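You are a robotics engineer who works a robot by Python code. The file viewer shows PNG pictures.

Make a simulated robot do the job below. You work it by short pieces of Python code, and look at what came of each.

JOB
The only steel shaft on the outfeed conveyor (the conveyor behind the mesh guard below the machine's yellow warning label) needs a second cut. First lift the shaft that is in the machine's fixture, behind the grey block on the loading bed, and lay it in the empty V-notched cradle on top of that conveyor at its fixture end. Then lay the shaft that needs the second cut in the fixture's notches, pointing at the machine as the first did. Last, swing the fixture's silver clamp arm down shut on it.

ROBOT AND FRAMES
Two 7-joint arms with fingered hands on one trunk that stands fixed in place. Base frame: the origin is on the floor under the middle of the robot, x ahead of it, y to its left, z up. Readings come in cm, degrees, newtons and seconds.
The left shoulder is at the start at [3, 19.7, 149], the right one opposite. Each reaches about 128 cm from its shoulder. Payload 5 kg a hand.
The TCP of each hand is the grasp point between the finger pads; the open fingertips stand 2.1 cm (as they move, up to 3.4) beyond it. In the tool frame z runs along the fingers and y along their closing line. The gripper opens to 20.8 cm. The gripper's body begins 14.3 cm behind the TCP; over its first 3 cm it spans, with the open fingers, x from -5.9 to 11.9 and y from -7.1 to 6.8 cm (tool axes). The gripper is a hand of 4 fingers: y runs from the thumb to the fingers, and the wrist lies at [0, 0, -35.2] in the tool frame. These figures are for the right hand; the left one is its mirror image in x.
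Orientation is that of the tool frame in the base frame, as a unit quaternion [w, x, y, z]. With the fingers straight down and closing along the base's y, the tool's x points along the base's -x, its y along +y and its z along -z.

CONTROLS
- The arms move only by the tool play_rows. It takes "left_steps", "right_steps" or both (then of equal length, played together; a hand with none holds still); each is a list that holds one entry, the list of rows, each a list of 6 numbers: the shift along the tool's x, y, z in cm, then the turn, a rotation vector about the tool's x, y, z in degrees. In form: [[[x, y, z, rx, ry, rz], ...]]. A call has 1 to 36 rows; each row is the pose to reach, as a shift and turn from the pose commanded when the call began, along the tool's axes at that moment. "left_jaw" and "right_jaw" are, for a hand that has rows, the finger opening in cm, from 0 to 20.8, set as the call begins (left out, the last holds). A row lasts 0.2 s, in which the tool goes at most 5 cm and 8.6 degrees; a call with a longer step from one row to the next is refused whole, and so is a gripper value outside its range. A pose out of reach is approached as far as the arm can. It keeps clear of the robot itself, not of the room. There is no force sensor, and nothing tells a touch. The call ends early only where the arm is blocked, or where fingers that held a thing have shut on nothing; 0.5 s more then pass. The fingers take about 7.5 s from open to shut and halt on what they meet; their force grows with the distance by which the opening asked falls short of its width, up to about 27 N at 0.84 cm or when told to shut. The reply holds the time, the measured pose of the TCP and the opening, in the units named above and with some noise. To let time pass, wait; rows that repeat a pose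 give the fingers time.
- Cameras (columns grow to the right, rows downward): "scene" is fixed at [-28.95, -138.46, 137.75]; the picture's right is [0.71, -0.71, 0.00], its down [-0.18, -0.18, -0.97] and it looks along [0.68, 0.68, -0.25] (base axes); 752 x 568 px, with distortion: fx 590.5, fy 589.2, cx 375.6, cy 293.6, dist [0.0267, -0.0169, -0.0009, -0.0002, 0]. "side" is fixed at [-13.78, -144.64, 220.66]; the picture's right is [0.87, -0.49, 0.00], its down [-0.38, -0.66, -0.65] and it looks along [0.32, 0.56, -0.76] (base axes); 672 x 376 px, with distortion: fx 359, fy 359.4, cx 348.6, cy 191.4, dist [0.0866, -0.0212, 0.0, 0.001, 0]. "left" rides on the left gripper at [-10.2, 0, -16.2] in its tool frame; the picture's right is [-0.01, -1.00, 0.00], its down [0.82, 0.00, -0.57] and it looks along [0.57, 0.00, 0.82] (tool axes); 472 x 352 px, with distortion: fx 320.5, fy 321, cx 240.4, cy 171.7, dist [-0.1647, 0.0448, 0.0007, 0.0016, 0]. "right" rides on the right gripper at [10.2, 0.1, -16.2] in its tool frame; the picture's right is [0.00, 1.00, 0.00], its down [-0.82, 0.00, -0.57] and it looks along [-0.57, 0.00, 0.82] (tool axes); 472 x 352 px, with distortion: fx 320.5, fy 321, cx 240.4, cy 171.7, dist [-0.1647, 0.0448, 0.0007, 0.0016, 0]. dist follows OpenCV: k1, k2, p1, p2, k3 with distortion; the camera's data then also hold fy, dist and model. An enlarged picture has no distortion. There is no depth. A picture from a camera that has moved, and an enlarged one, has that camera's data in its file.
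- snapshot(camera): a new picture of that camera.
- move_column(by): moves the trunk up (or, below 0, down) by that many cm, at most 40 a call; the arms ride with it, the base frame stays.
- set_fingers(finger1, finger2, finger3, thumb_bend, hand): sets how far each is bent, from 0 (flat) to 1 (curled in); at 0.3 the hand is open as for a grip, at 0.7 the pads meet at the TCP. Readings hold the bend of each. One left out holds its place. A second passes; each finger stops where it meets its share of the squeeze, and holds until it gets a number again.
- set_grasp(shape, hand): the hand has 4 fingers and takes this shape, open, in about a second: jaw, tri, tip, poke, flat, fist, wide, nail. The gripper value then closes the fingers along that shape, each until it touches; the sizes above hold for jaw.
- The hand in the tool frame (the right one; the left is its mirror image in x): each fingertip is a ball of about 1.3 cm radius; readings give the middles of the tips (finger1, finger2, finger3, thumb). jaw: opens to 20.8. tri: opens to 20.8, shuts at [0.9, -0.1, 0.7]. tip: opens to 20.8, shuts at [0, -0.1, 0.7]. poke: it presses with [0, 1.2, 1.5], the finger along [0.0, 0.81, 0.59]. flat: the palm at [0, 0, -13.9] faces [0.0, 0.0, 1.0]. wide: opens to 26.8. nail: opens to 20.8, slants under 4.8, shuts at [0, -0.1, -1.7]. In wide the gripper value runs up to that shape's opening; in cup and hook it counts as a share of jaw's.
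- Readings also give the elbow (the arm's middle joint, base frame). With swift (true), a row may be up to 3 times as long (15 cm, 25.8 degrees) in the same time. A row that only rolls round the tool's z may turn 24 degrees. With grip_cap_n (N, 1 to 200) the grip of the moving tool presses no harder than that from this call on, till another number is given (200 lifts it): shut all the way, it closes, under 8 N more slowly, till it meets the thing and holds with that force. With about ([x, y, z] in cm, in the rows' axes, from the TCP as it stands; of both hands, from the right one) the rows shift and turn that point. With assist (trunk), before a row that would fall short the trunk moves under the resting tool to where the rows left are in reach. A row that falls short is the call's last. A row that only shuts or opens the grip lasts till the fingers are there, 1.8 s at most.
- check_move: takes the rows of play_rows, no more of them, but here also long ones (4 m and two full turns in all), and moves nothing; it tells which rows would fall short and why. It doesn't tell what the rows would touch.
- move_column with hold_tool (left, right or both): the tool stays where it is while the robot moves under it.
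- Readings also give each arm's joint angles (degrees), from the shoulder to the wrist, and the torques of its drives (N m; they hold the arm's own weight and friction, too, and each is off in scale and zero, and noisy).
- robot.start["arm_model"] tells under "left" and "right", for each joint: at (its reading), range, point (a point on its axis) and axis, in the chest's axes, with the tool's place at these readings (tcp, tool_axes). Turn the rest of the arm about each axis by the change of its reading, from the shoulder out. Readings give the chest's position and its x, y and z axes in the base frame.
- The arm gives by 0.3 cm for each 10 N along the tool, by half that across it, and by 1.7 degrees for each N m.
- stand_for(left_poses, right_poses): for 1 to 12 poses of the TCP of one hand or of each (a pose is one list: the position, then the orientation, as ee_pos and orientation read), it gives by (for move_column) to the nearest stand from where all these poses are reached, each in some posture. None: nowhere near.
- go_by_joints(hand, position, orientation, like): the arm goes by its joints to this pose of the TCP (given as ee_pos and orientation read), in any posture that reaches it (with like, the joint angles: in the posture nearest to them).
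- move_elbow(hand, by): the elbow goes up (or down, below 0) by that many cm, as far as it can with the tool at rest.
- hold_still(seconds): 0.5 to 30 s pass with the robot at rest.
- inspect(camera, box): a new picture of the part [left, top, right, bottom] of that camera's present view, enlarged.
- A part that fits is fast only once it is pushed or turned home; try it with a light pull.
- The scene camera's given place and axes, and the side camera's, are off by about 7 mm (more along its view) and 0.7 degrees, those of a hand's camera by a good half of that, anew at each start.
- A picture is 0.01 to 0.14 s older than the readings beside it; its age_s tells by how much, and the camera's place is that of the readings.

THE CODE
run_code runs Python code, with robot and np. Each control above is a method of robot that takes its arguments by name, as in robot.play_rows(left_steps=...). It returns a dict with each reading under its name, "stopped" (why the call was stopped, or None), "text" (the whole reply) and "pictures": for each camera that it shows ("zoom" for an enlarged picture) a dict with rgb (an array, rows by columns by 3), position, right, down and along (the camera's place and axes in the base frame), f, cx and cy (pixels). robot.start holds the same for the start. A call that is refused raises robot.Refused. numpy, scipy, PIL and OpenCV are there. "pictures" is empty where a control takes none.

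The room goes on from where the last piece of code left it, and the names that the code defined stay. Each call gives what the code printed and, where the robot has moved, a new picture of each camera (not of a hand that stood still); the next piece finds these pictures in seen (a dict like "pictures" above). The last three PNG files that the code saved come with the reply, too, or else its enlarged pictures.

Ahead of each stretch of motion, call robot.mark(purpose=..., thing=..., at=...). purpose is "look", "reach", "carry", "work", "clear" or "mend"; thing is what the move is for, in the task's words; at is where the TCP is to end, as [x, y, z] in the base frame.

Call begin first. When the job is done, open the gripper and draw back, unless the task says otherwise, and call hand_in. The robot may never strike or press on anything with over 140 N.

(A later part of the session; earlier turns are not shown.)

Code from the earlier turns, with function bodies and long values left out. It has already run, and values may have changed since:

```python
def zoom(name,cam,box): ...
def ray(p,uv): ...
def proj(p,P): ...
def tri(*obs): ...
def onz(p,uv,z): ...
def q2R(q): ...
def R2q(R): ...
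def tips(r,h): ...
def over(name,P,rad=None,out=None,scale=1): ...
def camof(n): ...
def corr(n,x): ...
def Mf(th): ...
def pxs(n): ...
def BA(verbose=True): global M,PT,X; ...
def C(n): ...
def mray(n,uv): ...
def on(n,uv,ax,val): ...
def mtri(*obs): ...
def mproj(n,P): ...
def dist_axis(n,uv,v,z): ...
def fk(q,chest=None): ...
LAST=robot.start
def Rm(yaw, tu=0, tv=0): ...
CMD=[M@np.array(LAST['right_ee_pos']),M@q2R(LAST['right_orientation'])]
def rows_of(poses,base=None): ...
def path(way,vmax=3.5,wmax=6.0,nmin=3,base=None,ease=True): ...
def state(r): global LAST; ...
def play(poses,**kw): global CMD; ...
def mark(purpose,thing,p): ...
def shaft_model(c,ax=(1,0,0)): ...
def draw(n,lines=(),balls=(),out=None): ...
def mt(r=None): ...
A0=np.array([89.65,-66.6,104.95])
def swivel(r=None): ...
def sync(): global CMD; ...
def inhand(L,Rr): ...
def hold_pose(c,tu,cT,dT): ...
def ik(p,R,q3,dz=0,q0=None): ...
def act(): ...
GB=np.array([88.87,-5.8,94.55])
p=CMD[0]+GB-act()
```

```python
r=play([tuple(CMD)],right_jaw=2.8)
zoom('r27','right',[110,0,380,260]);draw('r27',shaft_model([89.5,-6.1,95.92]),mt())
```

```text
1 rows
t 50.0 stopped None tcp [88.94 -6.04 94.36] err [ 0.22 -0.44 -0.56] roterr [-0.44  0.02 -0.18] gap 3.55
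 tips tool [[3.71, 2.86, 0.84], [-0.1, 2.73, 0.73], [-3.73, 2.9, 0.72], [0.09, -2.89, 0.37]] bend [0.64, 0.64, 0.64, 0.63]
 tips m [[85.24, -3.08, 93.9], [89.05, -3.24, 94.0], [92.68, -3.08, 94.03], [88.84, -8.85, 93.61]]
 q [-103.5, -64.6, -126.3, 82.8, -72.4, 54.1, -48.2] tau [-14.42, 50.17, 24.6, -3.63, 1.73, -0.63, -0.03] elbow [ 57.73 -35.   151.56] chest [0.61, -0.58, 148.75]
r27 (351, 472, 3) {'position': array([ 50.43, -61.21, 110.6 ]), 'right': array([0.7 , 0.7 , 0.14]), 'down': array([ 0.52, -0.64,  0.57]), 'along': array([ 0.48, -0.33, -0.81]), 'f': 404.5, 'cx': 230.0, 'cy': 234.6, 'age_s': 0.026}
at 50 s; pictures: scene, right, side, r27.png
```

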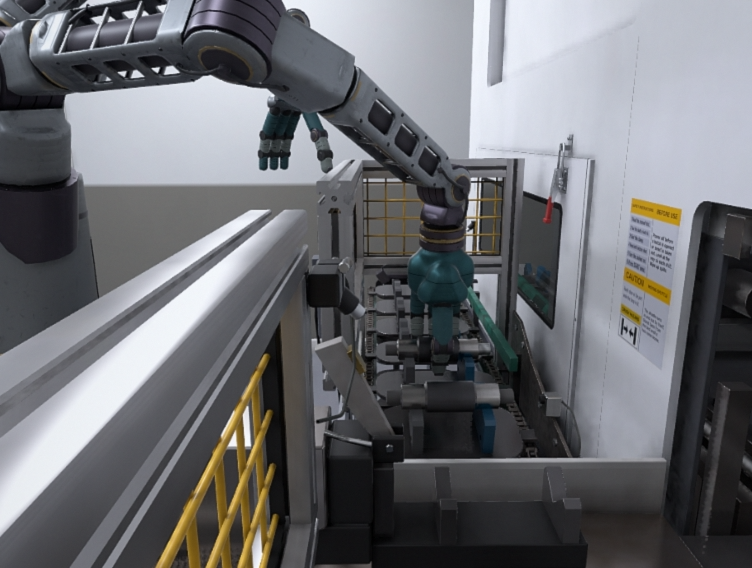

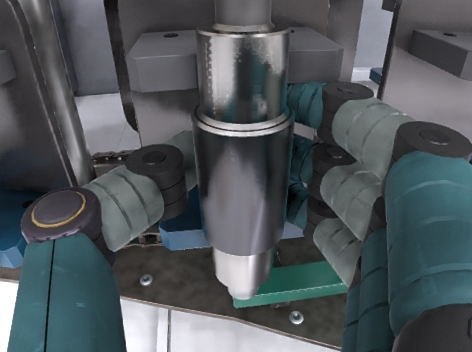

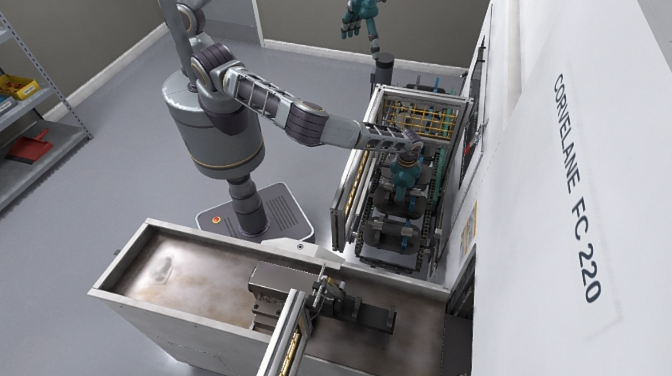

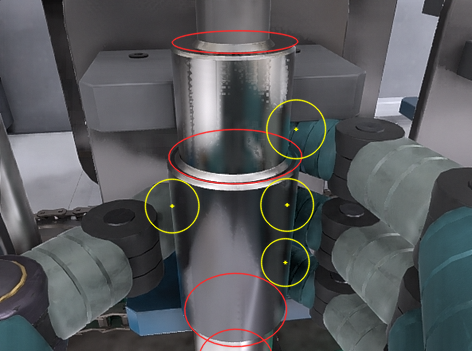

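```python
p=CMD[0]+[0,-0.2,4.2]
mark('carry','shaft that needs the second cut',p)
r=play(path([(p,CMD[1])],vmax=0.9));swivel()
zoom('s33','scene',[380,295,505,385]);zoom('d17','side',[360,155,445,215]);zoom('r28','right',[110,0,380,320])
```

```text
9 rows
t 52.2 stopped None tcp [88.95 -5.89 98.79] err [ 0.23 -0.09 -0.33] roterr [-0.44  0.01 -0.03] gap 3.28
 tips tool [[3.71, 2.86, 0.84], [-0.1, 2.73, 0.73], [-3.7, 2.92, 0.88], [0.02, -2.97, 0.51]] bend [0.64, 0.64, 0.64, 0.64]
 tips m [[85.24, -2.94, 98.33], [89.05, -3.09, 98.43], [92.65, -2.88, 98.3], [88.93, -8.77, 97.89]]
 q [-102.5, -61.1, -124.0, 85.2, -70.7, 56.2, -48.0] tau [-15.67, 62.16, 31.79, -8.52, 1.09, -1.28, 0.09] elbow [ 57.12 -35.69 154.32] chest [0.73, -0.51, 148.62]
 swivel 60.9 rad 27.9 forearm axis to guard 9.9
s33 (567, 752, 3) {'position': array([ -28.95, -138.46,  137.75]), 'right': array([ 0.71, -0.71,  0.  ]), 'down': array([-0.18, -0.18, -0.97]), 'along': array([ 0.68,  0.68, -0.25]), 'f': 3556.5, 'cx': -26.9, 'cy': 3.6, 'age_s': 0.042}
d17 (378, 672, 3) {'position': array([ -13.78, -144.64,  220.66]), 'right': array([ 0.87, -0.49,  0.  ]), 'down': array([-0.38, -0.66, -0.65]), 'along': array([ 0.32,  0.56, -0.76]), 'f': 2263.7, 'cx': -1.9, 'cy': 228.9, 'age_s': 0.029}
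r28 (351, 472, 3) {'position': array([ 50.35, -61.04, 114.76]), 'right': array([0.7 , 0.7 , 0.13]), 'down': array([ 0.53, -0.63,  0.57]), 'along': array([ 0.48, -0.33, -0.81]), 'f': 326.8, 'cx': 231.1, 'cy': 189.5, 'age_s': 0.052}
at 52 s; pictures: scene, right, side, s33.png, d17.png, r28.png
```

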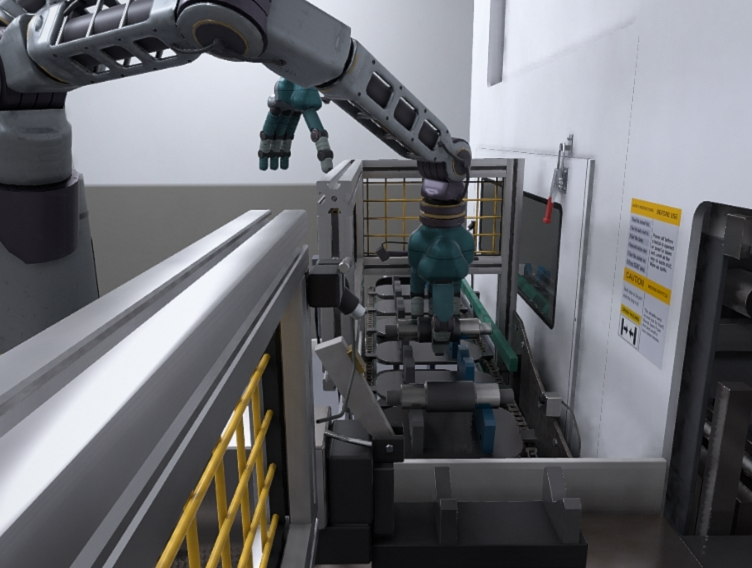

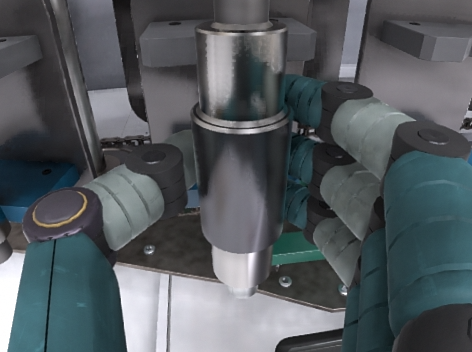

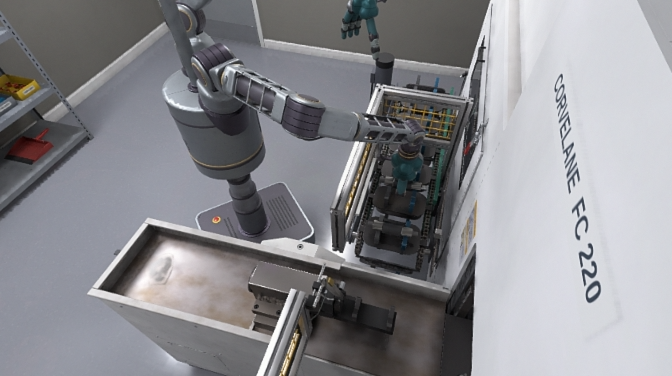

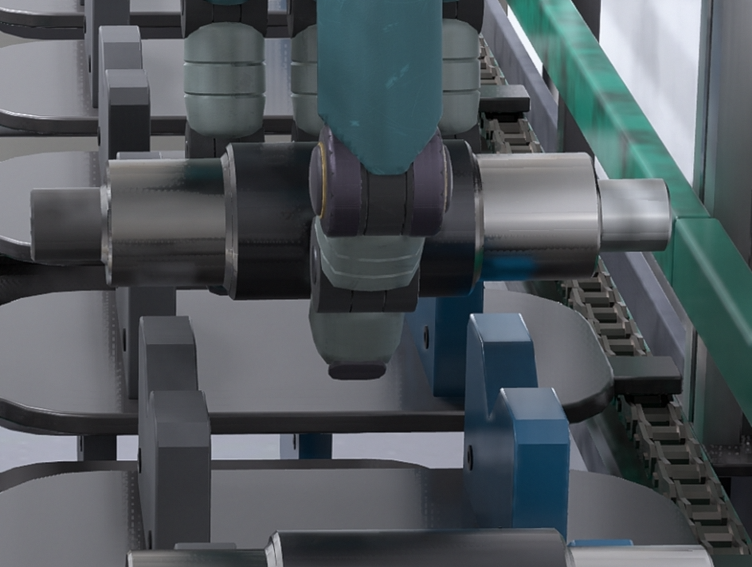

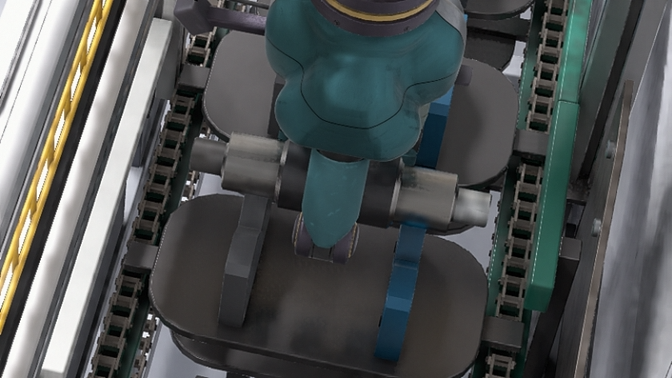

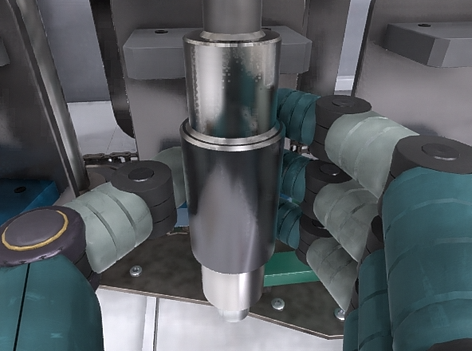

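```python
cT,dT=inhand([('s33',(32,226)),('d17',(192,154))],[('s33',(669,215)),('d17',(488,211))])
R=Rm(180,3,-3.5)
H=np.array([90.7,-66.6,110.0])-R@cT+[-0.1,0.15,0.2]
P=path([(CMD[0]+[0.1,-4,4.5],Rm(180,-6,0)),([89.6,-27,108],Rm(180,-2,0)),([90.2,-56,111],Rm(180,2,-1.5)),([H[0],-65.2,110.2],Rm(180,3,-3)),(H,R)],vmax=3.2,wmax=3)
c=robot.check_move(right_steps=[rows_of(P)])['text'];print(c,H,len(P))
if c.startswith('every'):
    mark('carry','shaft that needs the second cut, to the fixture',H)
    r=play(P);swivel()
    zoom('s34','scene',[375,370,645,530]);zoom('d18','side',[325,280,420,338]);zoom('r29','right',[110,0,380,320])
```

```text
ends [ 78.73  -5.69 100.08] [ 99.88  -5.7  100.29] [0.02, 0.02] [0.09, 0.09] len 21.15 centre [ 89.3   -5.7  100.18] pitch 0.6 yaw -0.0
tool [-0.35  0.38 -1.36] [-1.0, 0.001, -0.01] tip dist [np.float64(3.29), np.float64(3.14), np.float64(3.41), np.float64(3.83)] along [np.float64(-4.08), np.float64(-0.27), np.float64(3.33), np.float64(-0.39)]
every row is in reach
right fingertips at the last pose, as now bent (base frame): [[16.7, -106.6, 107.6], [19.3, -109.3, 107.9], [22.0, -111.8, 108.1], [15.2, -113.4, 108.5]] [ 90.33 -66.9  108.85] 24
24 rows
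t 58.2 stopped None tcp [ 90.52 -66.82 108.91] err [0.19 0.08 0.06] roterr [-0.25 -0.06  0.16] gap 3.31
 tips tool [[3.7, 2.92, 0.89], [0.0, 2.87, 0.91], [-3.7, 2.92, 0.88], [0.02, -2.97, 0.51]] bend [0.64, 0.64, 0.64, 0.64]
 tips m [[86.88, -63.97, 107.63], [90.57, -64.01, 107.84], [94.26, -63.94, 108.1], [90.53, -69.81, 108.57]]
 q [-80.6, -62.4, -117.5, 42.1, -63.4, 71.6, -107.0] tau [-3.5, 80.26, 20.15, -16.82, -0.18, -0.76, 0.01] elbow [ 47.28 -48.16 153.32] chest [0.34, -0.91, 148.68]
 swivel 58.4 rad 12.5 forearm axis to guard 18.5
s34 (567, 752, 3) {'position': array([ -28.95, -138.46,  137.75]), 'right': array([ 0.71, -0.71,  0.  ]), 'down': array([-0.18, -0.18, -0.97]), 'along': array([ 0.68,  0.68, -0.25]), 'f': 1652.1, 'cx': 1.5, 'cy': -153.8, 'age_s': 0.023}
d18 (378, 672, 3) {'position': array([ -13.78, -144.64,  220.66]), 'right': array([ 0.87, -0.49,  0.  ]), 'down': array([-0.38, -0.66, -0.65]), 'along': array([ 0.32,  0.56, -0.76]), 'f': 2390.3, 'cx': 178.5, 'cy': -584.2, 'age_s': 0.043}
r29 (351, 472, 3) {'position': array([   9.96, -102.75,  124.38]), 'right': array([ 0.7 ,  0.71, -0.06]), 'down': array([ 0.58, -0.53,  0.62]), 'along': array([ 0.41, -0.47, -0.78]), 'f': 326.8, 'cx': 231.1, 'cy': 189.5, 'age_s': 0.032}
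at 58 s; pictures: scene, right, side, s34.png, d18.png, r29.png
```

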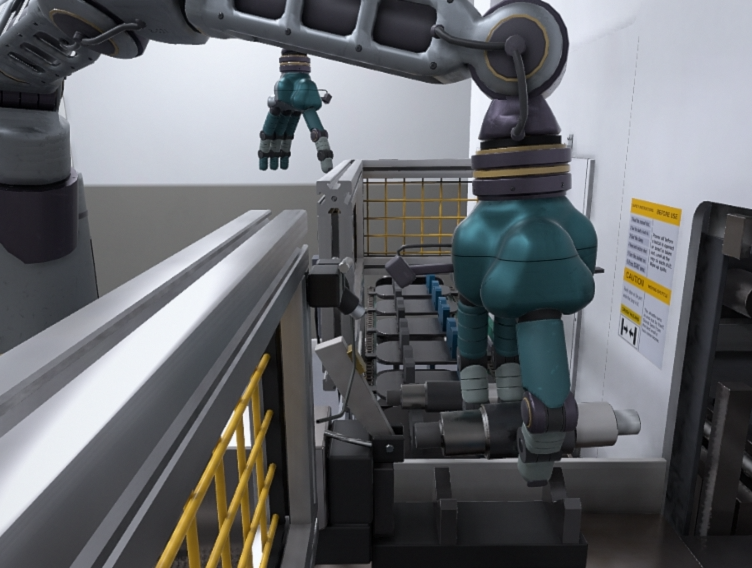

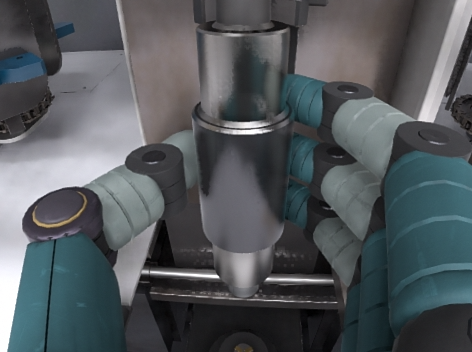

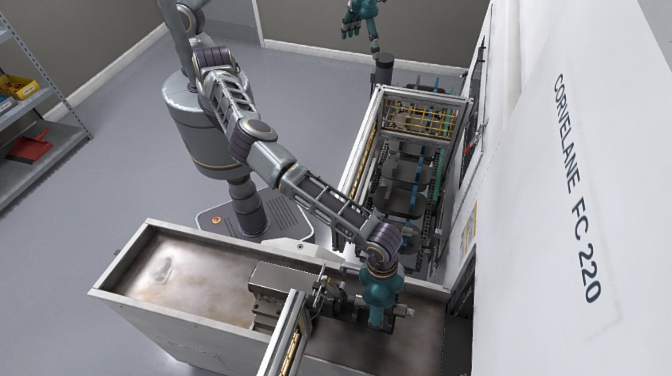

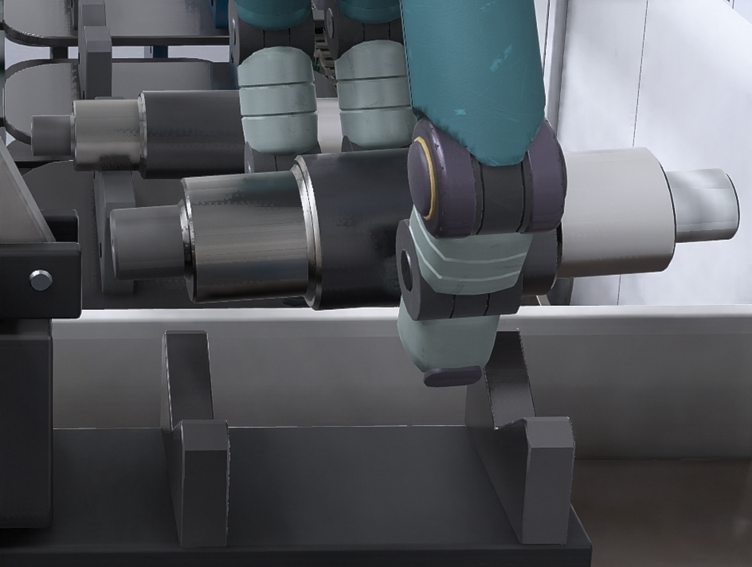

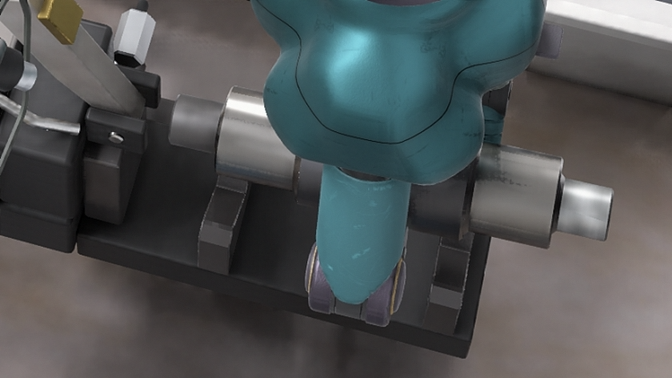

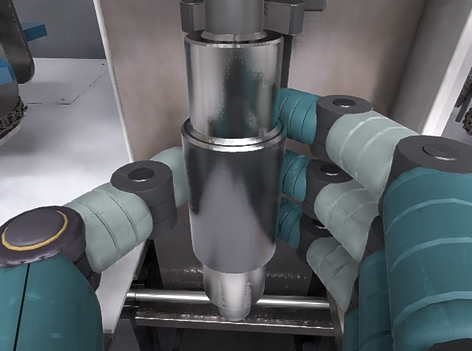

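```python
cT,dT=inhand([('s34',(112,245)),('d18',(171,119))],[('s34',(735,203)),('d18',(611,215))])
ERR=act()-CMD[0]
def sp(c,tv,tu=2.5):
    R=Rm(180,tu,tv);return (np.array(c)-R@cT-ERR,R)
way=[sp([90.55,-66.6,108.4],-6.3),sp([90.3,-66.6,107.35],-6.5),sp([89.6,-66.6,107.05],-5.5),sp([89.3,-66.6,106.4],-3.0)]
P=path(way,vmax=0.7,wmax=1.2)
for p,R in P:
    c=p+ERR+R@cT;print(c,c-10.62*(R@dT),p+ERR+R@[-3.7,2.92,.88]+[.4,0,-.2])
```

```text
ends [ 80.15 -66.79 109.62] [101.52 -66.59 110.91] [0.04, 0.04] [0.12, 0.12] len 21.41 centre [ 90.83 -66.69 110.26] pitch 3.4 yaw 0.6
tool [-0.4   0.05 -1.34] [-1.0, 0.005, 0.002] tip dist [np.float64(3.65), np.float64(3.61), np.float64(3.61), np.float64(3.54)] along [np.float64(-4.08), np.float64(-0.38), np.float64(3.32), np.float64(-0.43)]
[ 90.83 -66.69 110.18] [ 80.23 -66.76 109.52] [ 94.67 -63.94 107.84]
[ 90.8  -66.67 109.97] [ 80.21 -66.74 109.23] [ 94.66 -63.91 107.66]
[ 90.75 -66.65 109.61] [ 80.17 -66.72 108.73] [ 94.64 -63.88 107.35]
[ 90.66 -66.61 109.03] [ 80.09 -66.69 107.98] [ 94.57 -63.84 106.83]
[ 90.55 -66.6  108.4 ] [ 79.99 -66.68 107.25] [ 94.48 -63.83 106.23]
[ 90.44 -66.6  107.76] [ 79.89 -66.68 106.59] [ 94.38 -63.82 105.61]
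[ 90.13 -66.6  107.25] [ 79.57 -66.68 106.09] [ 94.06 -63.82 105.08]
[ 89.58 -66.6  107.03] [ 79.01 -66.68 106.05] [ 93.48 -63.83 104.81]
[ 89.38 -66.6  106.75] [ 78.79 -66.67 105.96] [ 93.25 -63.83 104.47]
[ 89.31 -66.6  106.56] [ 78.71 -66.67 105.91] [ 93.15 -63.83 104.24]
[ 89.3  -66.6  106.45] [ 78.69 -66.67 105.88] [ 93.12 -63.83 104.09]
[ 89.3 -66.6 106.4] [ 78.69 -66.67 105.86] [ 93.12 -63.83 104.04]
at 58 s; pictures: none, as the robot has not moved
```

```python
way=[sp([90.6,-66.6,108.5],-7.2),sp([90.3,-66.6,107.45],-7.5),sp([89.5,-66.6,107.15],-6.6),sp([89.2,-66.6,106.1],-2.0)]
P=path(way,vmax=0.6,wmax=1.2)
c=robot.check_move(right_steps=[rows_of(P)])['text'];print(c)
if c.startswith('every'):
    mark('carry','shaft that needs the second cut, into the fixture',P[-1][0])
    r=play(P)
    zoom('s35','scene',[370,410,630,545]);draw('s35',shaft_model(A0));zoom('d19','side',[325,280,420,338]);zoom('r30','right',[110,0,380,320])
```

```text
every row is in reach
right fingertips at the last pose, as now bent (base frame): [[15.6, -105.4, 103.5], [18.2, -108.0, 103.6], [20.9, -110.6, 103.9], [14.1, -112.2, 104.3]]
15 rows
t 61.4 stopped None tcp [ 89.12 -67.04 106.08] err [ 0.46 -0.25  1.39] roterr [ 1.18 -2.64 -0.27] gap 3.4
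 tips tool [[3.68, 2.99, 0.78], [0.05, 2.8, 0.82], [-3.68, 2.62, 0.45], [0.09, -3.12, 0.48]] bend [0.64, 0.64, 0.65, 0.64]
 tips m [[85.53, -64.05, 104.94], [89.15, -64.26, 105.2], [92.84, -64.45, 105.87], [89.04, -70.17, 105.67]]
 q [-78.3, -64.2, -116.5, 44.0, -62.9, 69.1, -107.2] tau [-3.63, 57.95, 13.75, -6.98, 0.29, 1.03, -0.09] elbow [ 45.81 -49.5  151.8 ] chest [0.35, -0.49, 148.81]
s35 (567, 752, 3) {'position': array([ -28.95, -138.46,  137.75]), 'right': array([ 0.71, -0.71,  0.  ]), 'down': array([-0.18, -0.18, -0.97]), 'along': array([ 0.68,  0.68, -0.25]), 'f': 1715.6, 'cx': 16.1, 'cy': -250.2, 'age_s': 0.029}
d19 (378, 672, 3) {'position': array([ -13.78, -144.64,  220.66]), 'right': array([ 0.87, -0.49,  0.  ]), 'down': array([-0.38, -0.66, -0.65]), 'along': array([ 0.32,  0.56, -0.76]), 'f': 2390.3, 'cx': 178.5, 'cy': -584.2, 'age_s': 0.049}
r30 (351, 472, 3) {'position': array([   8.59, -101.92,  121.43]), 'right': array([ 0.71,  0.7 , -0.02]), 'down': array([ 0.55, -0.54,  0.64]), 'along': array([ 0.43, -0.46, -0.77]), 'f': 326.8, 'cx': 231.1, 'cy': 189.5, 'age_s': 0.039}
at 61 s; pictures: scene, right, side, s35.png, d19.png, r30.png
```

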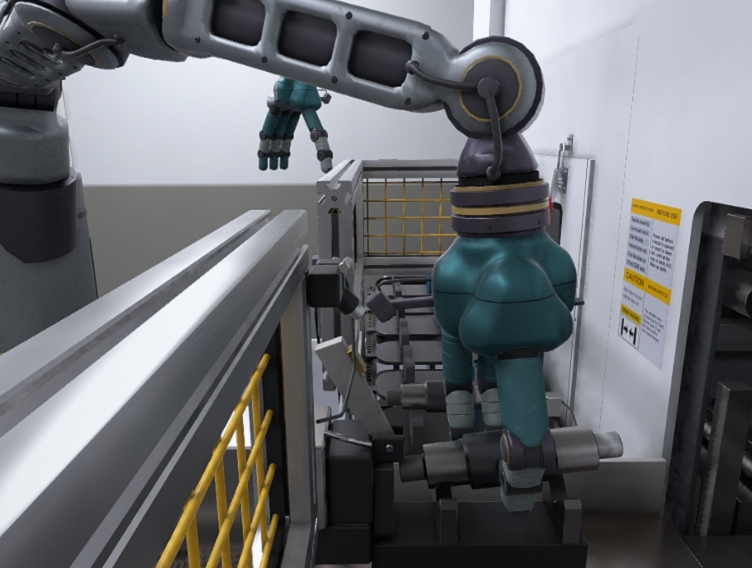

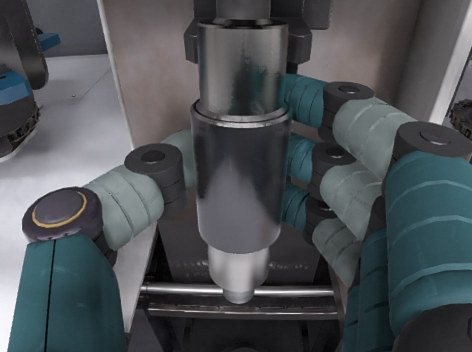

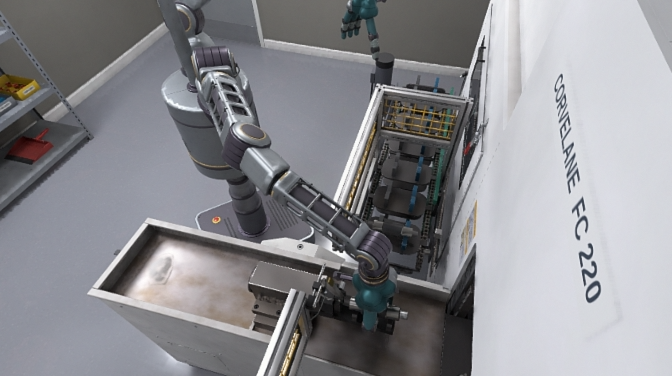

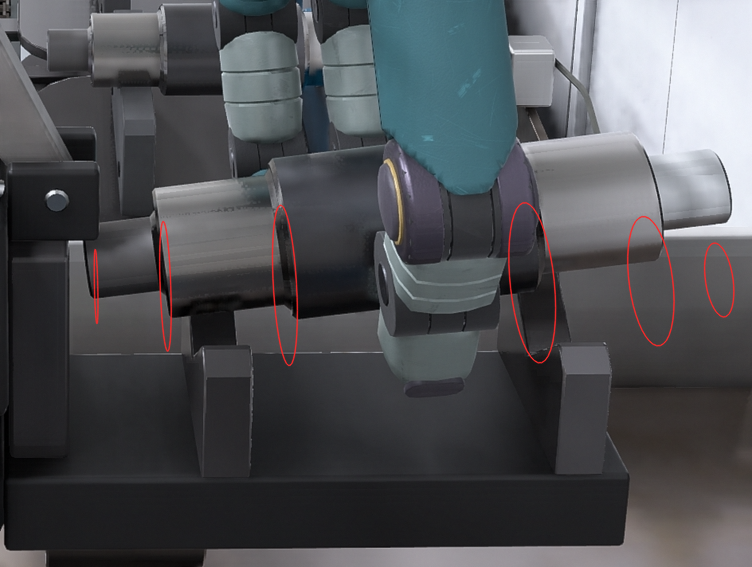

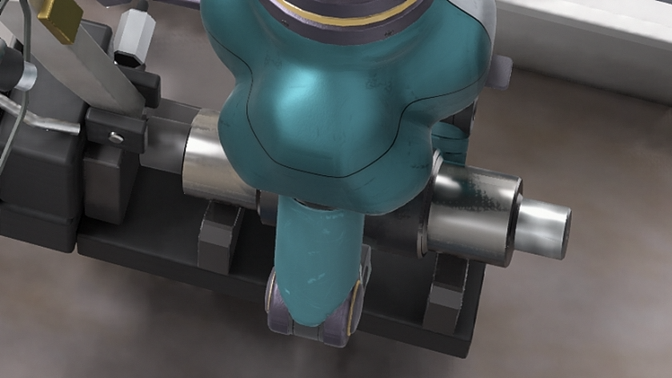

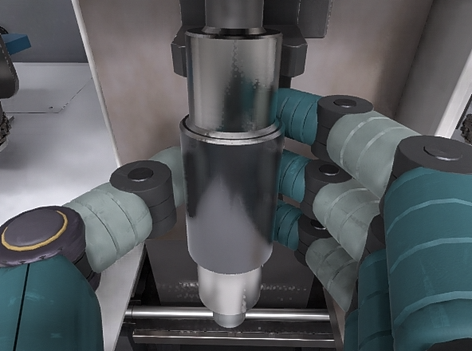

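```python
print('V tops',on('s34',(187,331),1,-63.8),on('s34',(205,420),1,-69.4),on('s34',(228,421),1,-69.4),on('s34',(527,417),1,-69.4))
way=[sp([88.8,-66.6,106.75],-3.8),sp([88.95,-66.6,106.2],-2.2),sp([89.03,-66.6,105.3],-0.3)]
P=path(way,vmax=0.45,wmax=1.0)
c=robot.check_move(right_steps=[rows_of(P)])['text'];print(c)
if c.startswith('every'):
    mark('carry','shaft that needs the second cut, into the fixture',P[-1][0])
    r=play(P)
    zoom('s36','scene',[370,410,630,545]);draw('s36',shaft_model(A0));zoom('d20','side',[325,280,420,338]);zoom('r31','right',[110,0,380,320])
```

```text
V tops [ 83.23 -63.8  104.45] [ 83.19 -69.4  104.47] [ 83.96 -69.4  104.42] [ 94.06 -69.4  104.45]
every row is in reach
right fingertips at the last pose, as now bent (base frame): [[15.5, -105.2, 102.9], [18.0, -107.9, 103.0], [20.5, -110.6, 103.3], [13.9, -112.1, 103.5]]
10 rows
t 63.8 stopped None tcp [ 88.57 -66.85 103.82] err [ 0.11 -0.06 -0.08] roterr [-0.41 -0.15  0.06] gap 3.35
 tips tool [[3.74, 2.93, 0.85], [0.05, 2.85, 0.95], [-3.64, 3.01, 0.76], [-0.02, -2.9, 0.53]] bend [0.63, 0.64, 0.64, 0.64]
 tips m [[84.83, -63.97, 102.79], [88.52, -64.05, 102.73], [92.21, -63.88, 102.94], [88.59, -69.77, 103.44]]
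 q [-81.9, -65.9, -118.9, 39.9, -64.8, 72.1, -107.5] tau [-2.93, 81.09, 18.11, -15.86, -0.35, 0.01, 0.05] elbow [ 47.66 -47.66 150.26] chest [0.41, -0.8, 148.84]
s36 (567, 752, 3) {'position': array([ -28.95, -138.46,  137.75]), 'right': array([ 0.71, -0.71,  0.  ]), 'down': array([-0.18, -0.18, -0.97]), 'along': array([ 0.68,  0.68, -0.25]), 'f': 1715.6, 'cx': 16.1, 'cy': -250.2, 'age_s': 0.054}
d20 (378, 672, 3) {'position': array([ -13.78, -144.64,  220.66]), 'right': array([ 0.87, -0.49,  0.  ]), 'down': array([-0.38, -0.66, -0.65]), 'along': array([ 0.32,  0.56, -0.76]), 'f': 2390.3, 'cx': 178.5, 'cy': -584.2, 'age_s': 0.042}
r31 (351, 472, 3) {'position': array([   9.26, -102.04,  119.93]), 'right': array([ 0.7 ,  0.71, -0.05]), 'down': array([ 0.6 , -0.55,  0.58]), 'along': array([ 0.38, -0.44, -0.81]), 'f': 326.8, 'cx': 231.1, 'cy': 189.5, 'age_s': 0.031}
at 64 s; pictures: scene, right, side, s36.png, d20.png, r31.png
```

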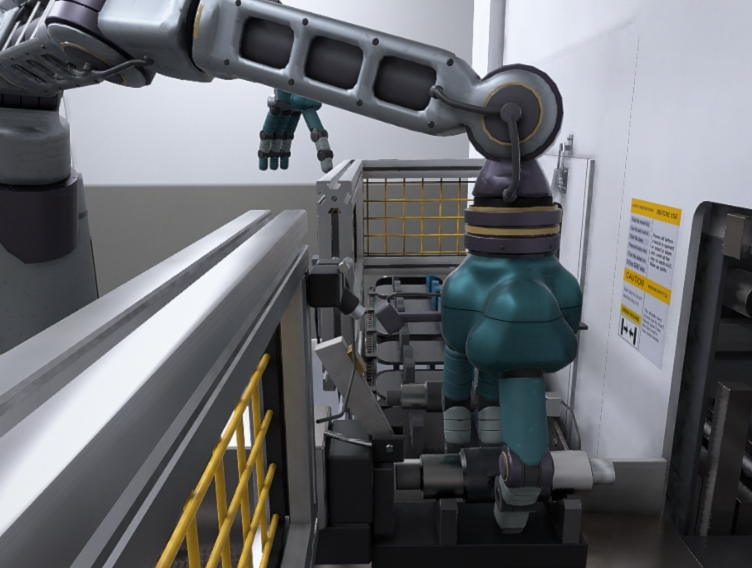

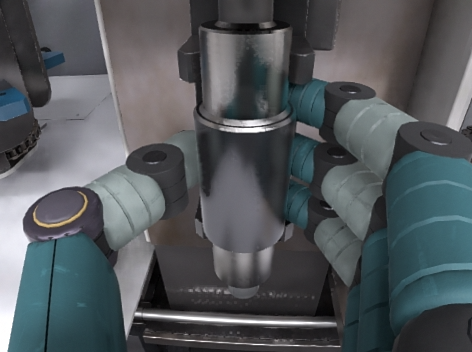

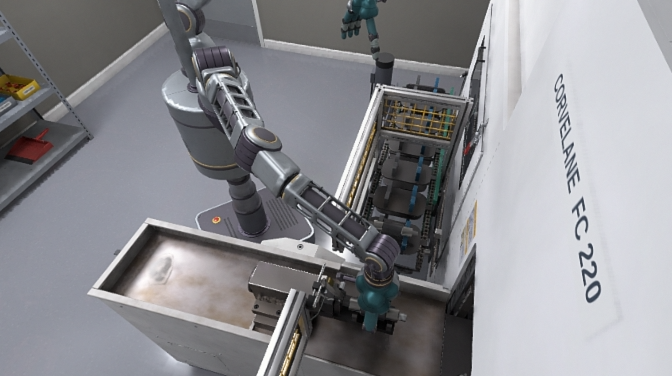

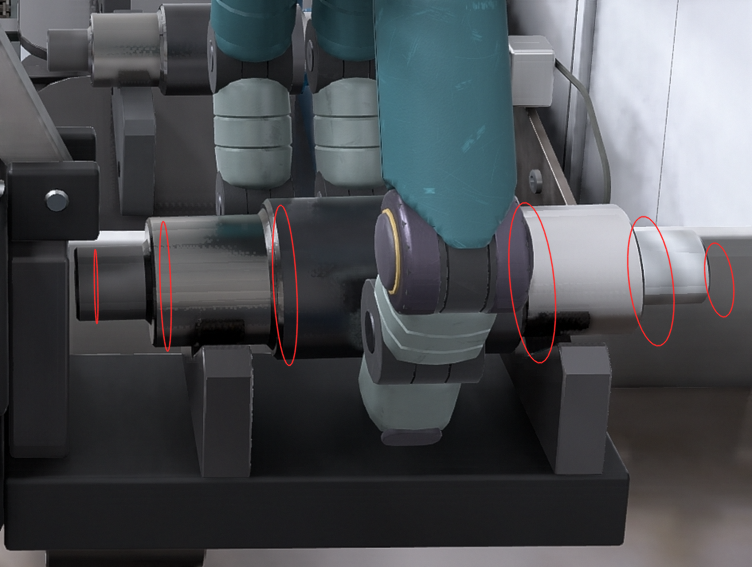

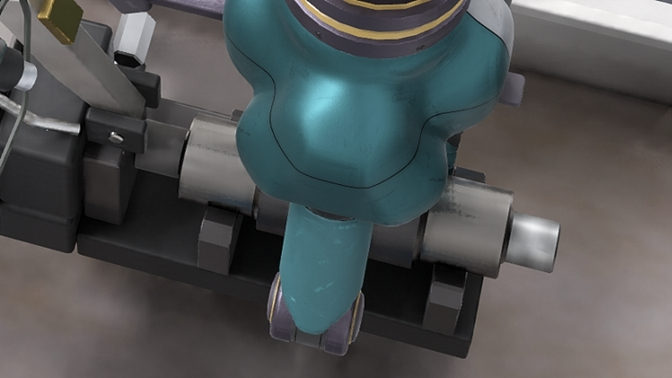

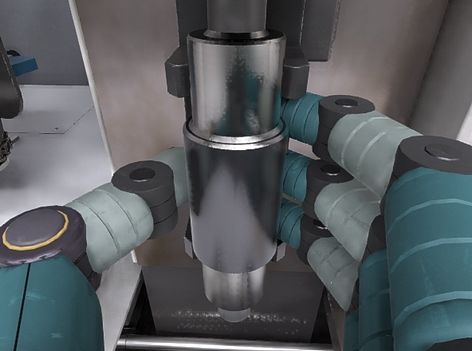

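```python
P=path([sp([89.2,-66.6,104.65],0.4)],vmax=0.5,wmax=1.0)
mark('carry','shaft that needs the second cut, into the fixture',P[-1][0])
r=play(P)
mark('clear','shaft laid in the fixture',CMD[0])
r=play([tuple(CMD)],right_jaw=6.6)
zoom('s37','scene',[370,410,630,545]);draw('s37',shaft_model([89.1,-66.6,104.95]));zoom('d21','side',[290,255,365,320]);zoom('s38','scene',[295,240,415,450])
```

```text
5 rows
t 65.0 stopped None tcp [ 88.71 -67.05 103.57] err [ 0.1  -0.26  0.32] roterr [-0.36 -0.08  0.17] gap 3.35
 tips tool [[3.64, 3.0, 0.75], [0.05, 2.85, 0.95], [-3.64, 3.01, 0.76], [-0.02, -2.9, 0.53]] bend [0.63, 0.64, 0.64, 0.64]
 tips m [[85.05, -64.1, 102.69], [88.64, -64.25, 102.48], [92.33, -64.07, 102.64], [88.73, -69.97, 103.19]]
 q [-83.7, -67.1, -119.2, 36.1, -65.0, 73.7, -109.1] tau [-5.12, 77.09, 16.72, -14.91, -0.25, -1.3, 0.07] elbow [ 48.86 -46.7  149.28] chest [0.44, -0.69, 148.82]
1 rows
t 67.3 stopped None tcp [ 88.81 -66.83 103.28] err [ 0.21 -0.04  0.03] roterr [-0.31 -0.19  0.17] gap 6.49
 tips tool [[3.72, 4.52, 0.93], [-0.03, 4.63, 1.0], [-3.68, 4.56, 0.85], [-0.02, -4.77, 0.62]] bend [0.57, 0.57, 0.57, 0.58]
 tips m [[85.08, -62.37, 102.14], [88.83, -62.25, 102.05], [92.48, -62.31, 102.19], [88.85, -71.62, 102.89]]
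 q [-83.9, -67.5, -119.2, 35.8, -65.1, 73.5, -109.1] tau [-2.46, 62.91, 11.76, -10.87, -0.14, 0.04, 0.1] elbow [ 48.9  -47.03 148.81] chest [0.38, -0.72, 148.65]
s37 (567, 752, 3) {'position': array([ -28.95, -138.46,  137.75]), 'right': array([ 0.71, -0.71,  0.  ]), 'down': array([-0.18, -0.18, -0.97]), 'along': array([ 0.68,  0.68, -0.25]), 'f': 1715.6, 'cx': 16.1, 'cy': -250.2, 'age_s': 0.026}
d21 (378, 672, 3) {'position': array([ -13.78, -144.64,  220.66]), 'right': array([ 0.87, -0.49,  0.  ]), 'down': array([-0.38, -0.66, -0.65]), 'along': array([ 0.32,  0.56, -0.76]), 'f': 2123.0, 'cx': 460.2, 'cy': -373.9, 'age_s': 0.047}
s38 (567, 752, 3) {'position': array([ -28.95, -138.46,  137.75]), 'right': array([ 0.71, -0.71,  0.  ]), 'down': array([-0.18, -0.18, -0.97]), 'along': array([ 0.68,  0.68, -0.25]), 'f': 1592.9, 'cx': 431.4, 'cy': 144.7, 'age_s': 0.026}
at 67 s; pictures: scene, right, side, s37.png, d21.png, s38.png
```

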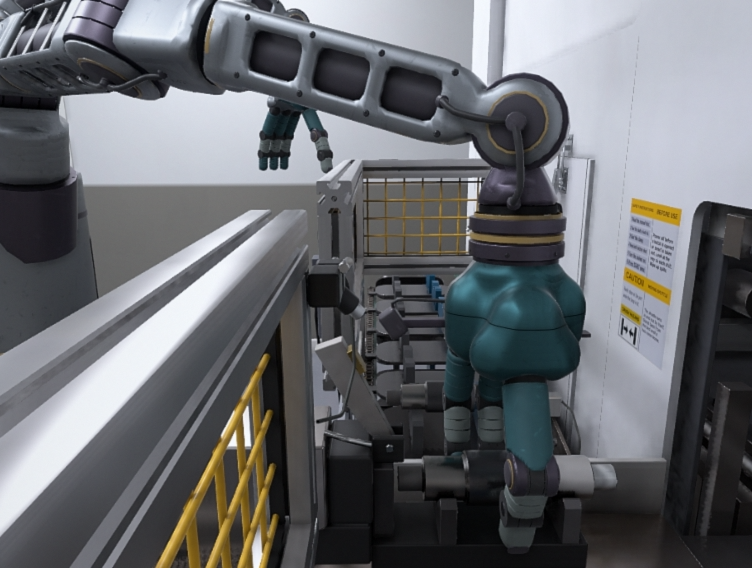

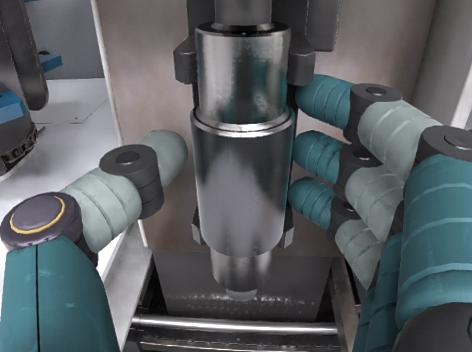

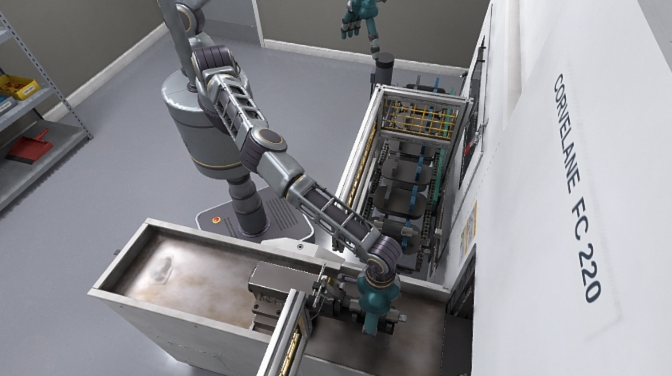

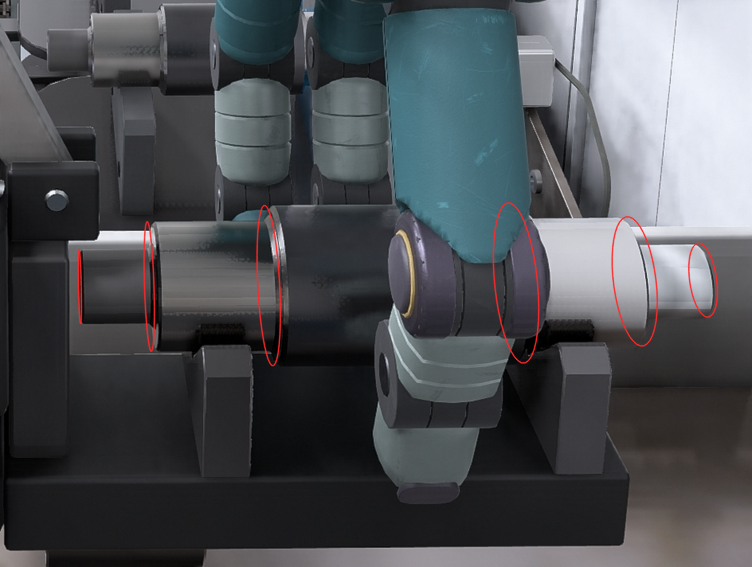

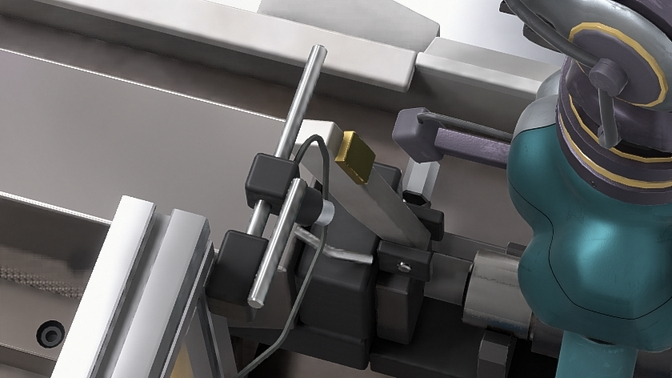

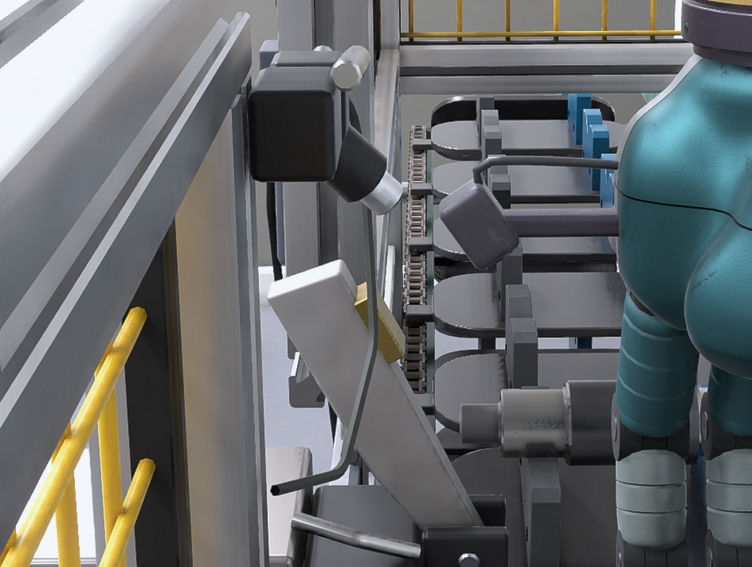

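```python
def toolpt(pic,read,uv,x):
    o,d=ray(pic,uv);R=q2R(read['right_orientation']);o=R.T@(o-np.array(read['right_ee_pos']));d=R.T@d
    return (o+d*(x-o[0])/d[0]).round(1)
print('open',[toolpt(C('s11'),robot.start,uv,x) for uv,x in [((53,190),5.3),((55,378),5.2),((485,130),2.1),((553,340),1.8)]])
p=robot.start['pictures']['right']
print('9.5',[toolpt(p,robot.start,uv,x) for uv,x in [((463,143),5.3),((400,96),5.2),((22,218),2.1),((106,158),1.8)]])
print('6.5',[toolpt(p,robot.start,uv,x) for uv,x in [((465,141),5.3),((378,92),5.2),((28,218),2.1),((126,157),1.8)]])
print('3.0',[toolpt(p,robot.start,uv,x) for uv,x in [((450,139),5.3),((347,91),5.2),((55,209),2.1),((153,157),1.8)]])
st=dict(robot.start);st['right_orientation']=st['left_orientation'];st['right_ee_pos']=st['left_ee_pos']
print('bases',[toolpt(C('s10'),st,uv,x) for uv,x in [((293,297),3.7),((338,300),0),((430,285),0),((476,402),0),((501,483),0)]])
print('cable top',mtri(('s38',(345,110)),('d21',(313,139))),'block2',mtri(('s38',(280,53)),('d21',(257,153))),'rod',PT['rod2'])
print('grey block',mtri(('r2',(167,30)),('s4',(232,384))),mtri(('r2',(328,159)),('s4',(252,256))))
print('hex',mtri(('r2',(318,207)),('d3',(265,100))))
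print('bed wall',mtri(('s1',(700,316)),('d1',(560,132))))
print('clamp',mtri(('s38',(341,260)),('d21',(335,121)),('r2',(159,189))),mtri(('s38',(339,275)),('r2',(124,166))),mtri(('s38',(268,299)),('r2',(162,116))),mtri(('s38',(273,283)),('r2',(196,139))))
```

```text
open [array([ 5.3,  9.1, -7.7]), array([ 5.2, 10.8, -2.6]), array([ 2.1, -9.5, -7.6]), array([  1.8, -11.5,  -2.6])]
9.5 [array([ 5.3,  7.6, -7.2]), array([ 5.2,  7.2, -2.7]), array([ 2.1, -9. , -7.5]), array([ 1.8, -7.1, -2.6])]
6.5 [array([ 5.3,  7.8, -7.1]), array([ 5.2,  6.3, -2.3]), array([ 2.1, -8.7, -7.5]), array([ 1.8, -6.1, -2.5])]
3.0 [array([ 5.3,  7.2, -6.9]), array([ 5.2,  4.8, -2.3]), array([ 2.1, -7.8, -6.9]), array([ 1.8, -4.6, -2.5])]
bases [array([  3.7,   4.5, -14.2]), array([  0. ,   4.6, -14.1]), array([  0. ,  -5.1, -14.7]), array([ 0. , -9.3, -7.5]), array([  0. , -11.5,  -2.6])]
cable top (array([ 73.77, -69.81, 125.78]), [0.0, 0.0]) block2 (array([ 71.95, -72.24, 128.12]), [0.06, 0.06]) rod [ 72.77 -65.44 126.65]
grey block (array([ 71.82, -70.49, 110.66]), [0.06, 0.06]) (array([ 71.84, -62.18, 110.65]), [0.06, 0.06])
hex (array([ 76.76, -61.46, 106.44]), [0.06, 0.06])
bed wall (array([104.82, -50.53,  98.47]), [2.26, 2.26])
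clamp (array([ 73.33, -65.65, 119.41]), [0.02, 0.04, 0.03]) (array([ 73.35, -67.08, 119.4 ]), [0.04, 0.04]) (array([ 70.93, -67.08, 118.57]), [0.06, 0.06]) (array([ 70.91, -65.69, 118.6 ]), [0.02, 0.02])
at 67 s; pictures: none, as the robot has not moved
```

```python
SO=np.array([-0.33,-0.05,0.2])   # scene frame -> robot readings near the fixture
PIN=np.array([77.68,-66.55,108.95])+SO
def seg(a,b,r0,r1,n=5): 
    t=np.linspace(0,1,n)[:,None];return np.c_[np.array(a)*(1-t)+np.array(b)*t,r0*(1-t)+r1*t]
def hand_model(g):
    G=[0,3,6.5,9.5,20.8];I=lambda v:np.interp(g,G,v)
    F={}
    for i,x in enumerate((3.7,0,-3.7)):
        tip=[x,I([1.3,2.9,4.55,6,11.7]),.83];d=[x,I([3.7,4.8,6.3,7.2,10.8]),I([-1.8,-2.3,-2.3,-2.7,-2.6])];m=[x,I([6.8,7.2,7.7,7.7,9.1]),I([-6.3,-6.9,-7.1,-7.2,-7.7])]
        F['f%d'%(i+1)]=np.r_[seg(tip,d,1.3,1.7,3),seg(d,m,1.8,1.9,3),seg(m,[x,4.6,-14.2],1.9,1.9,4)]
    tip=[0,-I([1.5,2.95,4.77,6.37,11.9]),.55];d=[0,-I([3.6,4.6,6.1,7.1,11.5]),-2.5];m=[0,-I([7.3,7.8,8.7,9,9.5]),-7.3]
    F['th']=np.r_[seg(tip,d,1.5,2.0,3),seg(d,m,2.1,2.5,3),seg(m,[0,-5,-14.7],2.5,2.2,4)]
    B=[[x,y,z,3.0] for x,y in((3.4,4),(-3.4,4),(0,4),(3.4,0),(-3.4,0),(2.5,-4.2),(-2.5,-4.2)) for z in(-16.8,-19.3)]
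    F['body']=np.r_[B,seg([0,0,-22],[0,0,-30],4.8,4.8,3),[[0,0,-35.2,6.5]],seg([6,0,-16.5],[10.6,0,-16.8],1.2,2.2,3)]
    return F
BOX={'guard2':([69.9,-50.1,95],[73.95,15,132.7]),'guard1':([67.7,-130,95],[71.9,-77.7,132.75]),'blocks':([71.3,-79.5,125],[74.8,-71.9,129.6]),'grey':([40,-70.7,95],[76,-62,111.0]),'wall':([114,-130,0],[130,50,250]),'bedwall':([30,-52,80],[114,-44,98.5]),'fix':([72,-70.5,95],[100,-60.5,107.55])}
CAP={'rod':([72.77,-65.44,126.65],[72.77,-78,126.65],.55),'sensor':([75.23,-72.3,123.58],[73,-72.8,126],1.3),'cable':([73.77,-69.8,125.8],[75,-72,121],.4),'cable2':([75,-72,121],[73.78,-76.5,116.7],.4)}
def clear(S,ang=None,skip=0):
    P=S[:,:3]-SO;r=S[:,3];D={}
    for k,(a,b) in BOX.items(): D[k]=(np.linalg.norm(P-np.clip(P,a,b),axis=1)-r).min()+(1.0 if k in('fix','grey') else 0)
    for k,(a,b,rr) in CAP.items():
        a=np.array(a);e=np.array(b)-a;t=np.clip((P-a)@e/(e@e),0,1);D[k]=(np.linalg.norm(P-a-t[:,None]*e,axis=1)-r-rr).min()
    if ang is not None:
        t=np.radians(ang);Q=(S[skip:,:3]-PIN)@np.array([[np.cos(t),0,np.sin(t)],[0,1,0],[-np.sin(t),0,np.cos(t)]]).T
        D['clamp']=(np.linalg.norm(Q-np.clip(Q,[0,-.85,-1.3],[11.6,.85,1.75]),axis=1)-r[skip:]).min()
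    return D
def ballpos(ang,r=10.2,t=3.05,dv=0):
    a=np.radians(ang);return PIN+[r*np.cos(a)-t*np.sin(a),dv,r*np.sin(a)+t*np.cos(a)]
SH=np.array([16.2,-12.1,149])
def place(F,push,R,b):
    S=np.concatenate([F[push]]+[v for k,v in F.items() if k!=push]);p=b-R@S[0,:3]
    return np.c_[p+S[:,:3]@R.T,S[:,3]],p
res=[]
HM={g:hand_model(g) for g in (0,6.5,13,20.8)}
import itertools,time
t0=time.time()
for yaw,tu,tv in itertools.product(range(75,300,15),(0,10,20,30,40),(-40,-30,-20,-10,0,10,20)):
    R=Rm(yaw,tu,tv)
    for g in HM:
        for push in('f1','f2','f3','th'):
            m=9;mc=9;w=None
            for ang in (116,124,100,80,50,0):
                S,p=place(HM[g],push,R,ballpos(ang));D=clear(S,min(ang,116),2);mc=min(mc,D.pop('clamp'))
                D['reach']=(92.3-np.linalg.norm(p-35.2*R[:,2]-SH))*3
                k=min(D,key=D.get)
                if D[k]<m:m=D[k];w=(k,ang)
                if m<0.8:break
            if m>=0.8:res.append((round(m,1),round(mc,1),yaw,tu,tv,g,push,w))
res.sort(key=lambda a:-a[0]);print(time.time()-t0,len(res))
for a in res[:25]:print(a)
print()
for a in [a for a in res if 135<=a[2]<=240][:25]:print(a)
```

```text
2.232715606689453 19
(np.float64(1.6), np.float64(-1.3), 195, 40, 10, 13, 'f1', ('blocks', 124))
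(np.float64(1.6), np.float64(-0.7), 210, 40, 0, 13, 'f1', ('guard2', 124))
(np.float64(1.5), np.float64(0.3), 225, 20, 0, 6.5, 'f1', ('rod', 80))
(np.float64(1.4), np.float64(1.0), 240, 20, -30, 6.5, 'f1', ('rod', 124))
(np.float64(1.3), np.float64(-0.4), 210, 30, -10, 13, 'f1', ('rod', 100))
(np.float64(1.2), np.float64(0.4), 225, 20, -10, 6.5, 'f1', ('sensor', 124))
(np.float64(1.1), np.float64(-0.9), 75, 40, 0, 20.8, 'th', ('wall', 0))
(np.float64(1.1), np.float64(-0.7), 75, 40, 10, 13, 'th', ('guard2', 124))
(np.float64(1.1), np.float64(-0.7), 210, 30, 10, 6.5, 'f1', ('sensor', 124))
(np.float64(1.1), np.float64(0.2), 225, 30, -10, 13, 'f1', ('guard2', 124))
(np.float64(1.1), np.float64(1.0), 240, 20, -20, 6.5, 'f1', ('rod', 80))
(np.float64(1.0), np.float64(-0.2), 75, 30, 10, 6.5, 'th', ('rod', 80))
(np.float64(1.0), np.float64(-1.1), 90, 30, 0, 20.8, 'th', ('rod', 100))
(np.float64(1.0), np.float64(-0.5), 210, 30, 0, 13, 'f1', ('rod', 100))
(np.float64(1.0), np.float64(-1.8), 225, 10, 0, 0, 'f1', ('sensor', 124))
(np.float64(1.0), np.float64(0.1), 225, 30, 0, 13, 'f1', ('rod', 100))
(np.float64(0.9), np.float64(0.0), 255, 10, -10, 0, 'f1', ('rod', 80))
(np.float64(0.8), np.float64(0.5), 225, 30, -30, 13, 'f1', ('rod', 80))
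(np.float64(0.8), np.float64(0.4), 225, 30, -20, 13, 'f1', ('rod', 80))

(np.float64(1.6), np.float64(-1.3), 195, 40, 10, 13, 'f1', ('blocks', 124))
(np.float64(1.6), np.float64(-0.7), 210, 40, 0, 13, 'f1', ('guard2', 124))
(np.float64(1.5), np.float64(0.3), 225, 20, 0, 6.5, 'f1', ('rod', 80))
(np.float64(1.4), np.float64(1.0), 240, 20, -30, 6.5, 'f1', ('rod', 124))
(np.float64(1.3), np.float64(-0.4), 210, 30, -10, 13, 'f1', ('rod', 100))
(np.float64(1.2), np.float64(0.4), 225, 20, -10, 6.5, 'f1', ('sensor', 124))
(np.float64(1.1), np.float64(-0.7), 210, 30, 10, 6.5, 'f1', ('sensor', 124))
(np.float64(1.1), np.float64(0.2), 225, 30, -10, 13, 'f1', ('guard2', 124))
(np.float64(1.1), np.float64(1.0), 240, 20, -20, 6.5, 'f1', ('rod', 80))
(np.float64(1.0), np.float64(-0.5), 210, 30, 0, 13, 'f1', ('rod', 100))
(np.float64(1.0), np.float64(-1.8), 225, 10, 0, 0, 'f1', ('sensor', 124))
(np.float64(1.0), np.float64(0.1), 225, 30, 0, 13, 'f1', ('rod', 100))
(np.float64(0.8), np.float64(0.5), 225, 30, -30, 13, 'f1', ('rod', 80))
(np.float64(0.8), np.float64(0.4), 225, 30, -20, 13, 'f1', ('rod', 80))
at 67 s; pictures: none, as the robot has not moved
```

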